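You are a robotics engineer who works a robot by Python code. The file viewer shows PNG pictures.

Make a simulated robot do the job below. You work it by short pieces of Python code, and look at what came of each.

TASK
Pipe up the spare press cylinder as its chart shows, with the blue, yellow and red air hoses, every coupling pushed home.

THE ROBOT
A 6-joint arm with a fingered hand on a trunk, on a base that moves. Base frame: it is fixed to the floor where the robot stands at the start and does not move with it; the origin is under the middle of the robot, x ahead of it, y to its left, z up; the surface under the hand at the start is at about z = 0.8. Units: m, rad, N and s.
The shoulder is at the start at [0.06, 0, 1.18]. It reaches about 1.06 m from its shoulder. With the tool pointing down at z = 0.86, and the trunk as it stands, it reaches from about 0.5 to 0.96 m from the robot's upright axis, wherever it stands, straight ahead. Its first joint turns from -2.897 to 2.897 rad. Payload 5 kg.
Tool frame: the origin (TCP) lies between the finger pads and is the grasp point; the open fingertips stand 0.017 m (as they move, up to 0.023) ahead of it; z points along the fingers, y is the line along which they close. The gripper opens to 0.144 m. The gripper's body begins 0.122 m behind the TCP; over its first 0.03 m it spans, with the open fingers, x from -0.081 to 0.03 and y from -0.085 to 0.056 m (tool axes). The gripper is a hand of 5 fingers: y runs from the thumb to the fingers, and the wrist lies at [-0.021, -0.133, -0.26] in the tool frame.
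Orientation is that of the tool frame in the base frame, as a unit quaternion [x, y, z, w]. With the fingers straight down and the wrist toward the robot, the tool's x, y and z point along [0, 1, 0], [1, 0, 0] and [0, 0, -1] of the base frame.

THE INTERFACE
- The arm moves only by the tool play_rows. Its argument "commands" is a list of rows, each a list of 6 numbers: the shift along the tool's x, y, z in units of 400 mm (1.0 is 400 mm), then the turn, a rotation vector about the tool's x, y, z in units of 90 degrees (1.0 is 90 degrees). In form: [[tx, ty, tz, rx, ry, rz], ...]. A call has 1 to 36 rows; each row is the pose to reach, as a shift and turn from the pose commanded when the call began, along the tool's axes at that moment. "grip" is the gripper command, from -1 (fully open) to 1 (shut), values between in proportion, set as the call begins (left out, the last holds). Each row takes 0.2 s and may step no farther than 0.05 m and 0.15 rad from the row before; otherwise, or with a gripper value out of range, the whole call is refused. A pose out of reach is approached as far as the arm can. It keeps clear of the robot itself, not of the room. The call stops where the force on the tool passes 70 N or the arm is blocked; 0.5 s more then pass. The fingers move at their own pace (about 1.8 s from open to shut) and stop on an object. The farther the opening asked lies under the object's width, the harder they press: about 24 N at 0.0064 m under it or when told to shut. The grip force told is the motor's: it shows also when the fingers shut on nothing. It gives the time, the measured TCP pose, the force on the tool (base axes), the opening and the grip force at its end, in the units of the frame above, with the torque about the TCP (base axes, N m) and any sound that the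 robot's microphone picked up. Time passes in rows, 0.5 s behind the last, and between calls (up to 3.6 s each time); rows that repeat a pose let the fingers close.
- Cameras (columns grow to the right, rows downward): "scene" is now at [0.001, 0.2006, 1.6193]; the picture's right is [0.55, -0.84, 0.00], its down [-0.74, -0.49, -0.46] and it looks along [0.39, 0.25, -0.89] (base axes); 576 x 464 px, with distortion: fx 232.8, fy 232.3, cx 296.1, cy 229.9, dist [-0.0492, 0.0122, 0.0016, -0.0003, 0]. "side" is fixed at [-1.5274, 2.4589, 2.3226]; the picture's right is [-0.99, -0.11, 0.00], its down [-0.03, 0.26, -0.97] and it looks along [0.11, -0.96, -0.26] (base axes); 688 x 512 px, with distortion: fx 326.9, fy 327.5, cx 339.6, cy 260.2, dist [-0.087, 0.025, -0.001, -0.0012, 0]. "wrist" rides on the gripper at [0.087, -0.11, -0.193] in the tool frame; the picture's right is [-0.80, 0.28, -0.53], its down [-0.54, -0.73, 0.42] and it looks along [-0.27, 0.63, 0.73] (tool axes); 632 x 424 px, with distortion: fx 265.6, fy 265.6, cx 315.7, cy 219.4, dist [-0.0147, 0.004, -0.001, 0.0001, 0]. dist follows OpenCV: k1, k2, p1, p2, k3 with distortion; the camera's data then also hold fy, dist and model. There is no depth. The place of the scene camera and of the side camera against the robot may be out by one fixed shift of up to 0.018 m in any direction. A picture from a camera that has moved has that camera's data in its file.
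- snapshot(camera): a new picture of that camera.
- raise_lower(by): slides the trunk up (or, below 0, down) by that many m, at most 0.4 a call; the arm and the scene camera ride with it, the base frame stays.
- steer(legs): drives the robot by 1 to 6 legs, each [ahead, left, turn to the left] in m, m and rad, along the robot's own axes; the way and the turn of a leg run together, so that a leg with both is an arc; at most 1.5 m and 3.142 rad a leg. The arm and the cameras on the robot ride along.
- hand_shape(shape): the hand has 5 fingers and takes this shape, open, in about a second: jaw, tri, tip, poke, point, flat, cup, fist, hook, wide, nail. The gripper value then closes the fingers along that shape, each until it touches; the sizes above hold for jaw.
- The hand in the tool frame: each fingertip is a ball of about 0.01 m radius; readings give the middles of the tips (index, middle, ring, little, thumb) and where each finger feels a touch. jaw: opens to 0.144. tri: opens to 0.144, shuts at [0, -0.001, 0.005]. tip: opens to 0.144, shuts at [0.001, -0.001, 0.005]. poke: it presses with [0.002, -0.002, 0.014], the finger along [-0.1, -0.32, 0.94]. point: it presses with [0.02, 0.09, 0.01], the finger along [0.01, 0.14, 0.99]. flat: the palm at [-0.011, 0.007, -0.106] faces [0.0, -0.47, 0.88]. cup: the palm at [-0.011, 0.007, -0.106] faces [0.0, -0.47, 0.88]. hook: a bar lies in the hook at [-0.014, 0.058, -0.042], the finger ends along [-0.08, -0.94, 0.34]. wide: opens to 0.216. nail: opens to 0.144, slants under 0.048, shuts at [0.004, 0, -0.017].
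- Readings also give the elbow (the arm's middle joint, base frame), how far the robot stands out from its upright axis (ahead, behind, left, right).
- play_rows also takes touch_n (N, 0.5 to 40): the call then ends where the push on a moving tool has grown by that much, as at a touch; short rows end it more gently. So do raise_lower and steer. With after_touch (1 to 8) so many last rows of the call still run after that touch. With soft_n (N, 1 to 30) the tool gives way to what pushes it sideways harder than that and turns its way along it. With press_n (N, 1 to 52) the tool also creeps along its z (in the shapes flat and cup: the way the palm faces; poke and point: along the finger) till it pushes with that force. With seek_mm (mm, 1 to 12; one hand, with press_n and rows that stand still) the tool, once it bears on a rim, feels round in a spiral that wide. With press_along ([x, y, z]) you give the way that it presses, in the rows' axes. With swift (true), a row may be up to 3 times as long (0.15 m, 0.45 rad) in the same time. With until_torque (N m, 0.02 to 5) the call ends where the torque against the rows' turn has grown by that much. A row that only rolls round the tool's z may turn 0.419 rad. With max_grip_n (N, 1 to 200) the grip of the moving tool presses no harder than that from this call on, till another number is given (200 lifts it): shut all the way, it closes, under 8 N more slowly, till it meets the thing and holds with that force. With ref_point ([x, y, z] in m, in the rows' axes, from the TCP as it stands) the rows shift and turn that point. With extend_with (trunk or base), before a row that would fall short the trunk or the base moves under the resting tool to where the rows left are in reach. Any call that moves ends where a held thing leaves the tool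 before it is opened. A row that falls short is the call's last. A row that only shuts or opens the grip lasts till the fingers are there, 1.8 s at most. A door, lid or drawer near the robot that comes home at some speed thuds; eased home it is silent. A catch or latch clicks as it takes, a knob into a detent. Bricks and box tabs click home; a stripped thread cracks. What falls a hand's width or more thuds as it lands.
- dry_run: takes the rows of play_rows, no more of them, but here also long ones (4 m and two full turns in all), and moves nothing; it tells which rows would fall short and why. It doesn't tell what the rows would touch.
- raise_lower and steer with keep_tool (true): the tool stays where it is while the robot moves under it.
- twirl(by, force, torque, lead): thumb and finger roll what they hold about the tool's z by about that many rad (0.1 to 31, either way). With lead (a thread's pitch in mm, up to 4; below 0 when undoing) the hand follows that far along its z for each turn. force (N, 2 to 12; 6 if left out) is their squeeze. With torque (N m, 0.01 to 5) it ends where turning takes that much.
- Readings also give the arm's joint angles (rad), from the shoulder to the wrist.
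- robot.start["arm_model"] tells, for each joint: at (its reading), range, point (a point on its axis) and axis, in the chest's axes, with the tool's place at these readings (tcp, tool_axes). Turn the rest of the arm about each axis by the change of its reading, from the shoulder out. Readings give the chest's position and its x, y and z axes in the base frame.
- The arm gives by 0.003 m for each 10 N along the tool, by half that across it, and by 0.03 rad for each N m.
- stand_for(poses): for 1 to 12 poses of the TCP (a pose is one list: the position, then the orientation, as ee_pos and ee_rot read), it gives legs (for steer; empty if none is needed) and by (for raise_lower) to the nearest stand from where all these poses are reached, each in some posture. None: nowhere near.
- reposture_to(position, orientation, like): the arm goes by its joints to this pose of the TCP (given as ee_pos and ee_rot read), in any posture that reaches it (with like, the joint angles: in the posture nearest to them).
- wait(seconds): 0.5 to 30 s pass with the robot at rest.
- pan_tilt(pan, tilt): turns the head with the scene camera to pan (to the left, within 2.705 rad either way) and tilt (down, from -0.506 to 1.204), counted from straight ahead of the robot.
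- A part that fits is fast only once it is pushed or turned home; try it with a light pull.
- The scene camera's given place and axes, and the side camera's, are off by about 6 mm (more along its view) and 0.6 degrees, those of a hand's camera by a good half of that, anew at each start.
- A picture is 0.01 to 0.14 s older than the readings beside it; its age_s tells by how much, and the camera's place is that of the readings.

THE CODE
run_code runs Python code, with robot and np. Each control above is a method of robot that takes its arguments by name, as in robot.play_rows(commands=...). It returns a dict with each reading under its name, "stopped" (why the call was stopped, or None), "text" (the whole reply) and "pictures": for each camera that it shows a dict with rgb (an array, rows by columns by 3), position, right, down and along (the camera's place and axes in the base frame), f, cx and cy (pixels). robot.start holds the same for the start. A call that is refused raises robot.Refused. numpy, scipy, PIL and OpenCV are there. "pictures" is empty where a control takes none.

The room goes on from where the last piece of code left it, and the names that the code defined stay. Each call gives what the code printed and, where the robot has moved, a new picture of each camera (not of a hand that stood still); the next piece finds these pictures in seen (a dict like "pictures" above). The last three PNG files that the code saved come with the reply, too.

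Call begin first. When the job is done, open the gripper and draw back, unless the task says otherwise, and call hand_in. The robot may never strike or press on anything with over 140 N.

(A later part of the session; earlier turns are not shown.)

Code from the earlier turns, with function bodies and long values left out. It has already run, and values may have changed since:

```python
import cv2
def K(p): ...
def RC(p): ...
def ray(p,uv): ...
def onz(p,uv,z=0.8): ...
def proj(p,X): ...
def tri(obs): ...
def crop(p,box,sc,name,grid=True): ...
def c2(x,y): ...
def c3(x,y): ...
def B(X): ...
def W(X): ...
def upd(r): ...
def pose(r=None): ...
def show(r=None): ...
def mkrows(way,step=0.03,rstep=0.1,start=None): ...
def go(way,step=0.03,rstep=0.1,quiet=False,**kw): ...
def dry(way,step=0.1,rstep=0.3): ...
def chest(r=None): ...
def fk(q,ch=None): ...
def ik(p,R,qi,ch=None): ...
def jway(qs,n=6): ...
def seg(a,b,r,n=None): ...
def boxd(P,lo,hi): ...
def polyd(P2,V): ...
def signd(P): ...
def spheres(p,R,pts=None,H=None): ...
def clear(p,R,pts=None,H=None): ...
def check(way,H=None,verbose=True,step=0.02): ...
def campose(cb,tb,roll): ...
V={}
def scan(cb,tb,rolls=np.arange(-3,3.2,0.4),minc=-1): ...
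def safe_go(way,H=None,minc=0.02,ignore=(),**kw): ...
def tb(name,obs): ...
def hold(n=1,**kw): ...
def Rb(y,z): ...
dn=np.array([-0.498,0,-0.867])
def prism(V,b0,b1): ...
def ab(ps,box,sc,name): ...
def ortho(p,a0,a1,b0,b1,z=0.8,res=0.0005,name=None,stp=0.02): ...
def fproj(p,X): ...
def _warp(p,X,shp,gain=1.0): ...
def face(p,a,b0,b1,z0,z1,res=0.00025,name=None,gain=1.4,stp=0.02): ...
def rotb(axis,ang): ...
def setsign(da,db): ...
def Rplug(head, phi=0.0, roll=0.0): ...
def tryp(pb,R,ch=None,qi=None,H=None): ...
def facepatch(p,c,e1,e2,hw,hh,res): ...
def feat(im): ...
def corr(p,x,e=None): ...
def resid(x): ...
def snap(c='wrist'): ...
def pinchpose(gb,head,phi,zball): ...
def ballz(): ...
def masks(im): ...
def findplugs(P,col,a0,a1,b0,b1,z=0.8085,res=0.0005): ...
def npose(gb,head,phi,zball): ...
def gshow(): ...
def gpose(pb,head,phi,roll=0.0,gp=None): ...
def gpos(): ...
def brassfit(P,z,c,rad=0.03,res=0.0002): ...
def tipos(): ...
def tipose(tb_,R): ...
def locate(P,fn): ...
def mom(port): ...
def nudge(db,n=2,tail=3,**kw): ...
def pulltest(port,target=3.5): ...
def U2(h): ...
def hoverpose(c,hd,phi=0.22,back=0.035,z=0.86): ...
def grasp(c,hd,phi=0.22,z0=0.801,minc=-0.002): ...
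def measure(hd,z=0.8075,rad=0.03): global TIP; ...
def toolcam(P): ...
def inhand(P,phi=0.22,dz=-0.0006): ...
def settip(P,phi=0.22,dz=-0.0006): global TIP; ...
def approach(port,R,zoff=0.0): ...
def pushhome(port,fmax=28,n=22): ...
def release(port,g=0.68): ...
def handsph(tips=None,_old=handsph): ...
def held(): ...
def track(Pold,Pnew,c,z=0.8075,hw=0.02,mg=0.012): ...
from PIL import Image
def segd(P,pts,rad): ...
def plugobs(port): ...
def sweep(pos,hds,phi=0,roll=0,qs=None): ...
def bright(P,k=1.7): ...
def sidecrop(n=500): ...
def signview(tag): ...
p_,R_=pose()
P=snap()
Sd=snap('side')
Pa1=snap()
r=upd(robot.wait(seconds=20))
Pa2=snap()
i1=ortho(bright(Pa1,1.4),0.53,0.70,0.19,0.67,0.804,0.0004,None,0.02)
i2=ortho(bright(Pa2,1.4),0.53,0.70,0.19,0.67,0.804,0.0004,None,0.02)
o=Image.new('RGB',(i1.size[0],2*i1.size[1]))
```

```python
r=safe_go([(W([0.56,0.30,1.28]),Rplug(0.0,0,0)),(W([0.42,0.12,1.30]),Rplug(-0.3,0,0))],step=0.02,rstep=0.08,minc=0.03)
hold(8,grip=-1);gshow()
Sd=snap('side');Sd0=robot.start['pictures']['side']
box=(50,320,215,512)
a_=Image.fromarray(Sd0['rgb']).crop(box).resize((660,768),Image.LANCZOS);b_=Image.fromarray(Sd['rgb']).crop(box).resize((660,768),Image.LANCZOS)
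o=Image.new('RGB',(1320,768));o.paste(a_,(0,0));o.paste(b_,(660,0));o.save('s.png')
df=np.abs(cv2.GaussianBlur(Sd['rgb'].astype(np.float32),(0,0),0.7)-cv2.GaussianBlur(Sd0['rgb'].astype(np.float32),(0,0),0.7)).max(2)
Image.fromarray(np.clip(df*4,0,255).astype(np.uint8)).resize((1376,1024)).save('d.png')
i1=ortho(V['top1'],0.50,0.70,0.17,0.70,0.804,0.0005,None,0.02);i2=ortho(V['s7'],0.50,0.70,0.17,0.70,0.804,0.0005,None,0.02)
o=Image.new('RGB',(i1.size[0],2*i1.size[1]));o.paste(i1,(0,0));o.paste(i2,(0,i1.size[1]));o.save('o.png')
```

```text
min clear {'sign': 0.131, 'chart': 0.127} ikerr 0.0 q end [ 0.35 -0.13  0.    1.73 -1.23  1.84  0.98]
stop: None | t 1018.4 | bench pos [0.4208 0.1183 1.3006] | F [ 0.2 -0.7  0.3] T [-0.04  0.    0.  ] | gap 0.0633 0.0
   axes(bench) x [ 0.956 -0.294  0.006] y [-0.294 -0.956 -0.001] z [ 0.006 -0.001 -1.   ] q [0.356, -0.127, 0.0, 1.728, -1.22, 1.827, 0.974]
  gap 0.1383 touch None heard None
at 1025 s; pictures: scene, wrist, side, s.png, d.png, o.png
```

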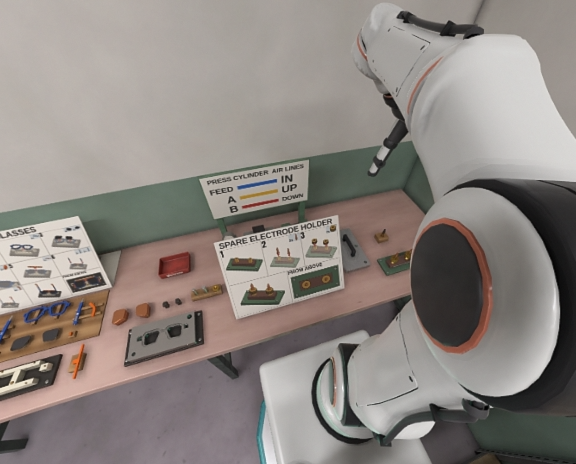

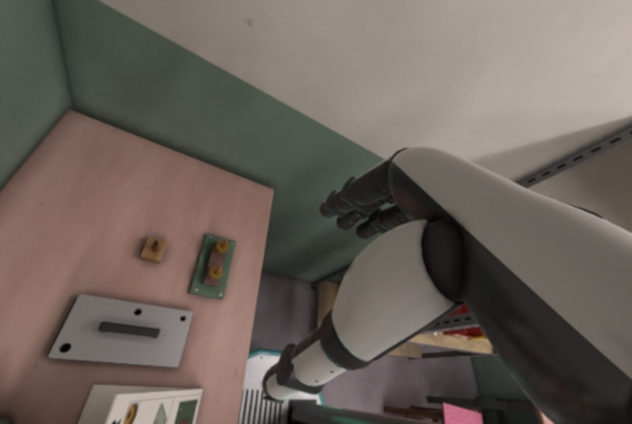

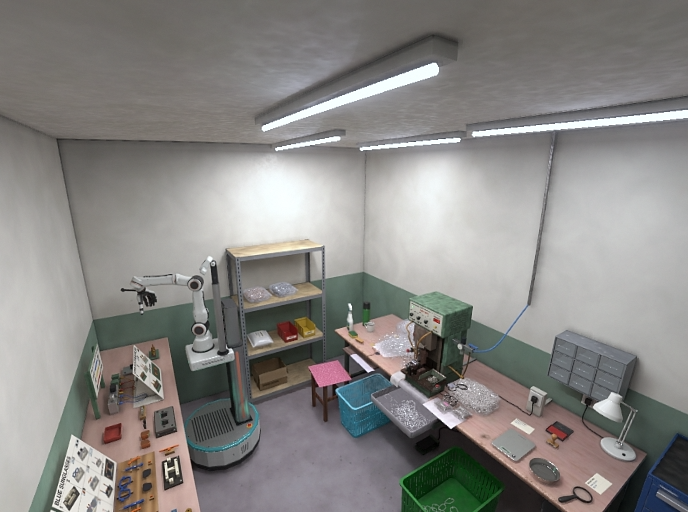

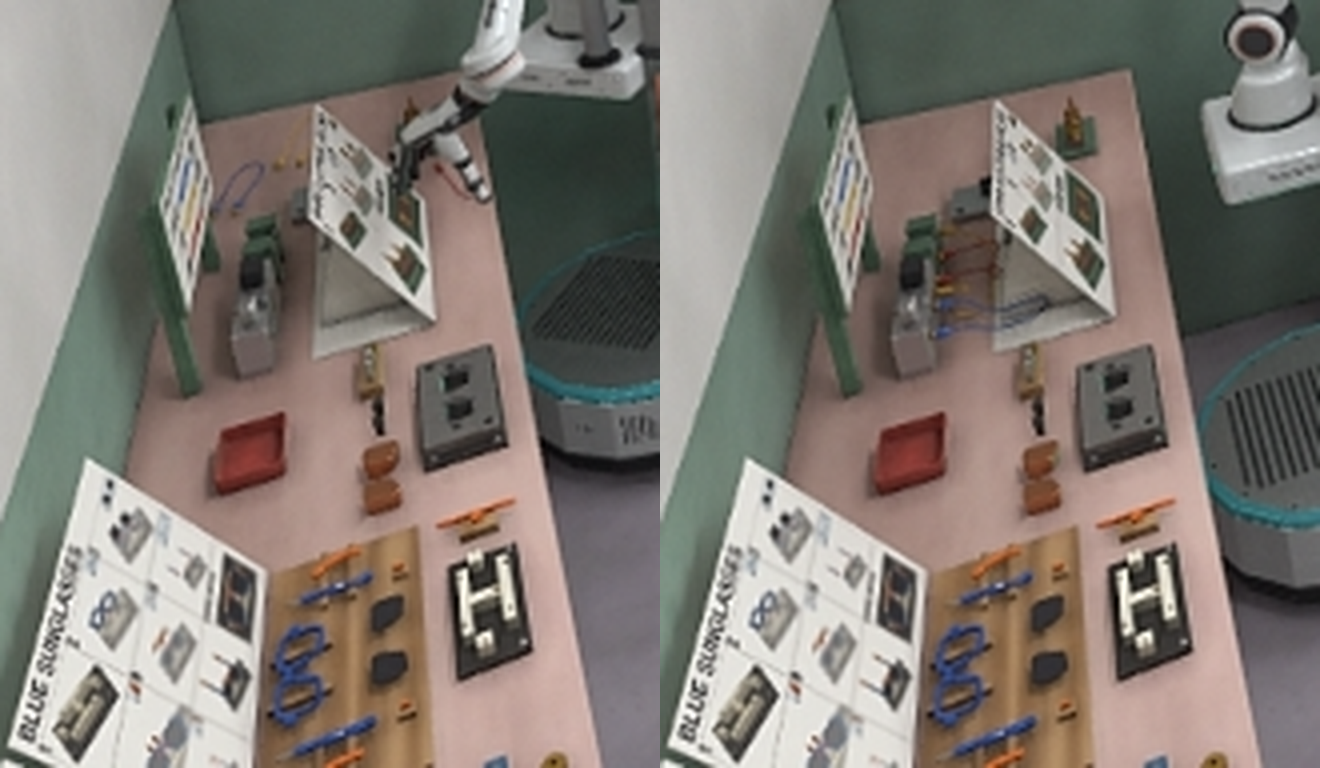

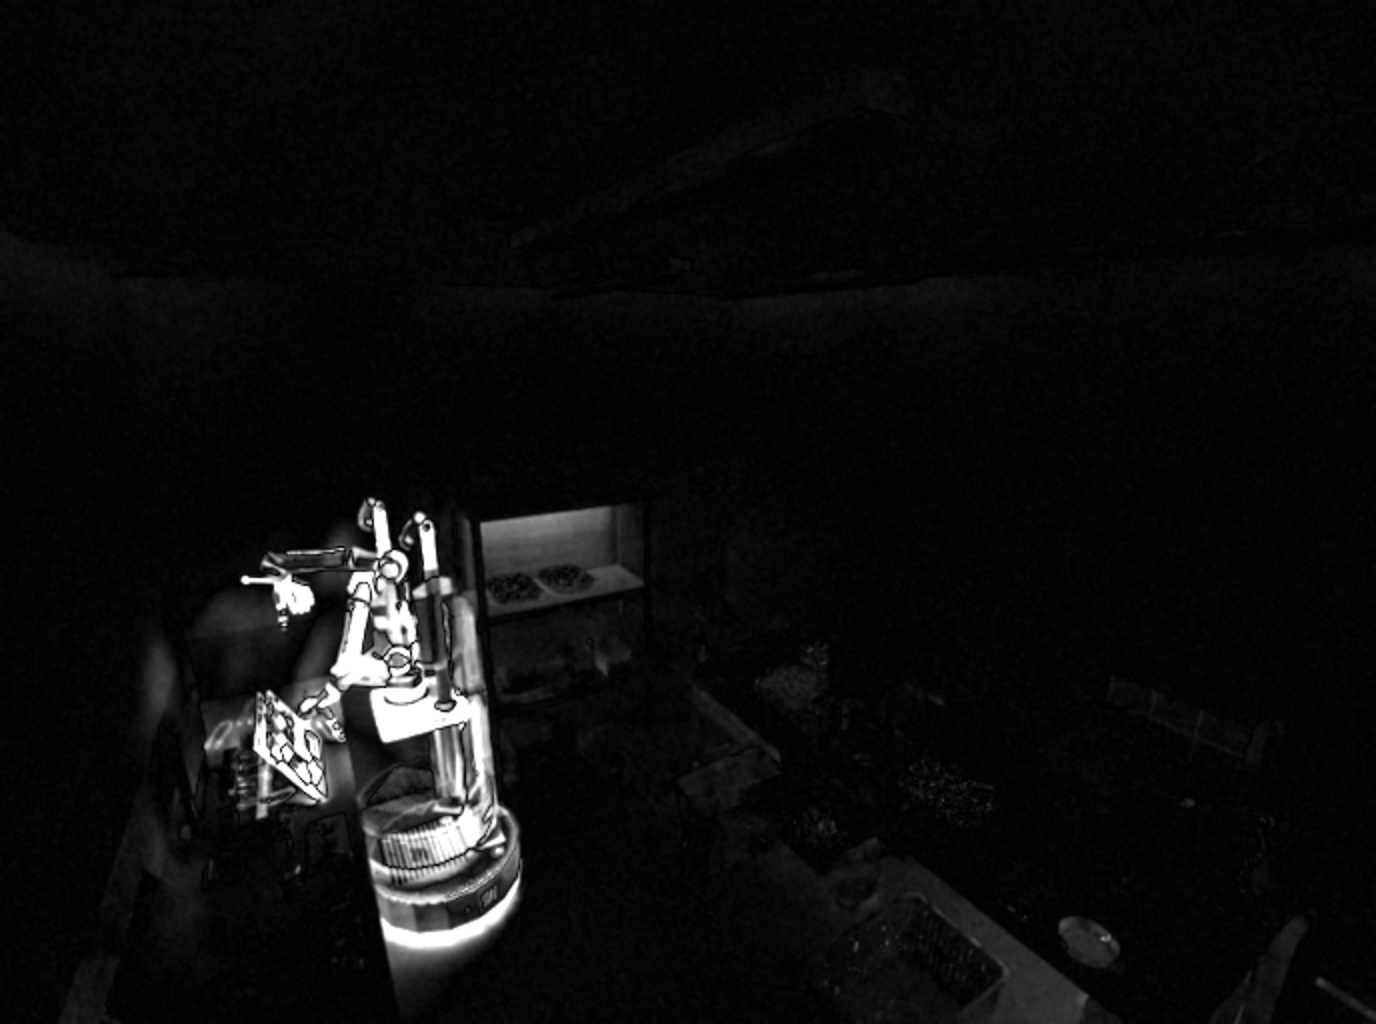

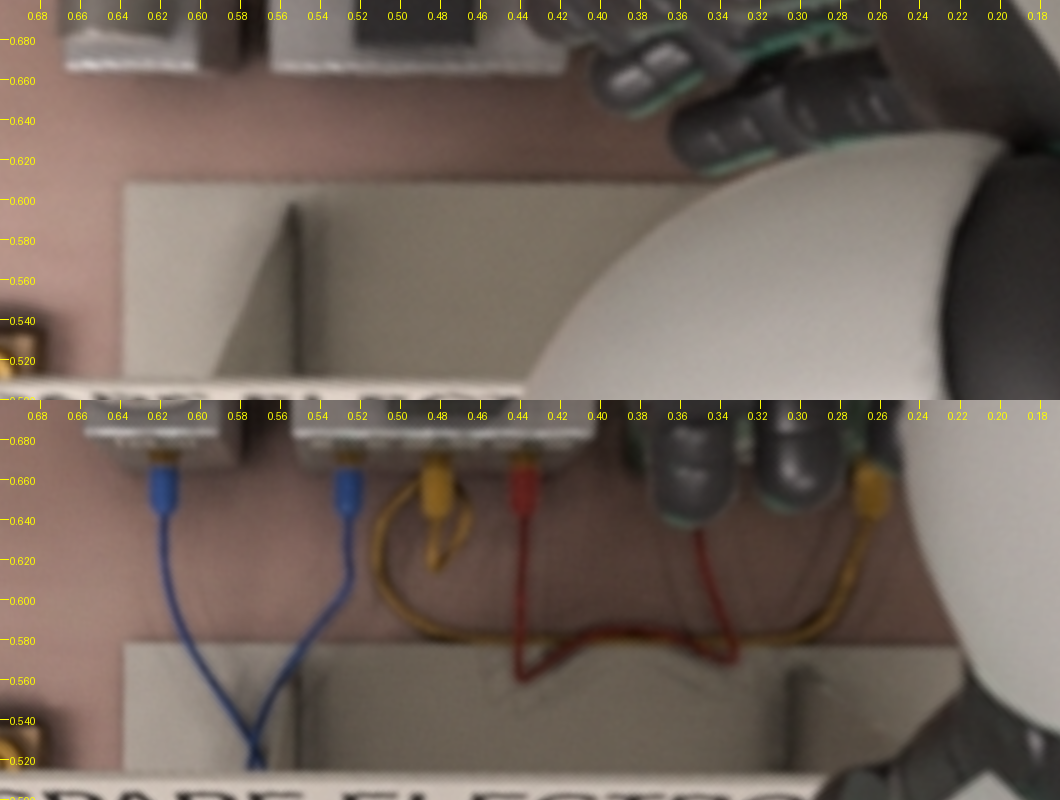

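```python
P=snap();S0_=robot.start['pictures']['scene']
i1=ortho(S0_,0.34,0.72,-0.2,0.25,0.81,0.0007,None,0.04);i2=ortho(V['ov1'],0.34,0.72,-0.2,0.25,0.81,0.0007,None,0.04);i3=ortho(P,0.34,0.72,-0.2,0.25,0.81,0.0007,None,0.04)
o=Image.new('RGB',(i1.size[0]*2,i1.size[1]));o.paste(i1,(0,0));o.paste(i3,(i1.size[0],0));o.save('o.png')
show()
```

```text
stop: None | t 1025.0 | bench pos [0.4207 0.1184 1.3006] | F [ 0.3  0.8 -0.1] T [ 0.02  0.01 -0.01] | gap 0.1383 0.1
   axes(bench) x [ 0.956 -0.292  0.006] y [-0.292 -0.956 -0.001] z [ 0.006 -0.001 -1.   ] q [0.356, -0.127, 0.0, 1.728, -1.22, 1.827, 0.974]
at 1025 s; pictures: o.png
```

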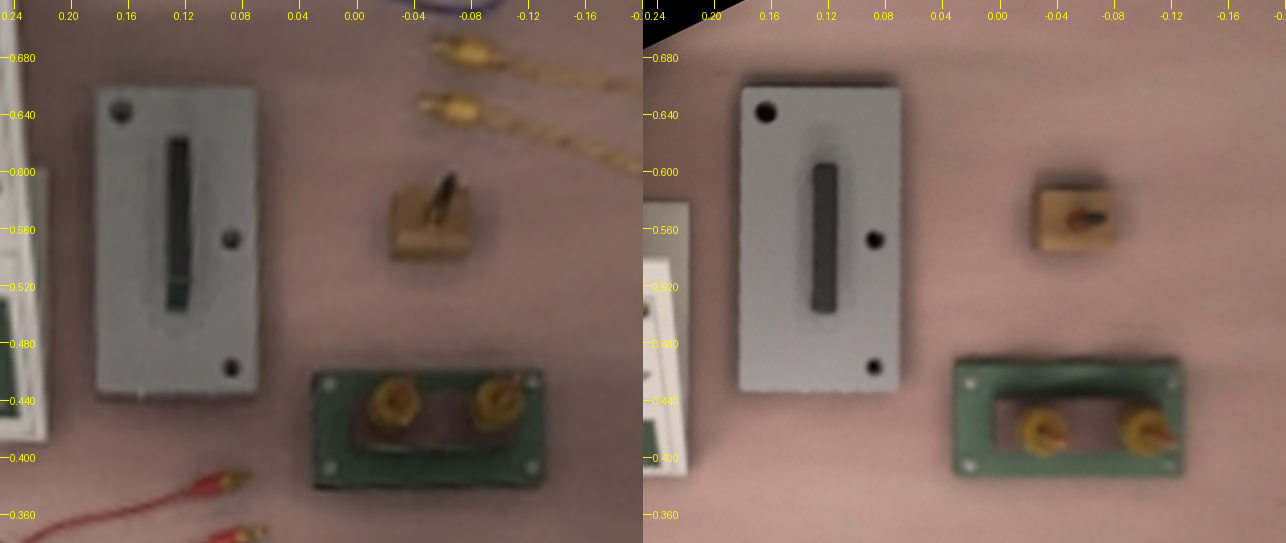

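Request:
hand_in()

```text
Handed in.
```

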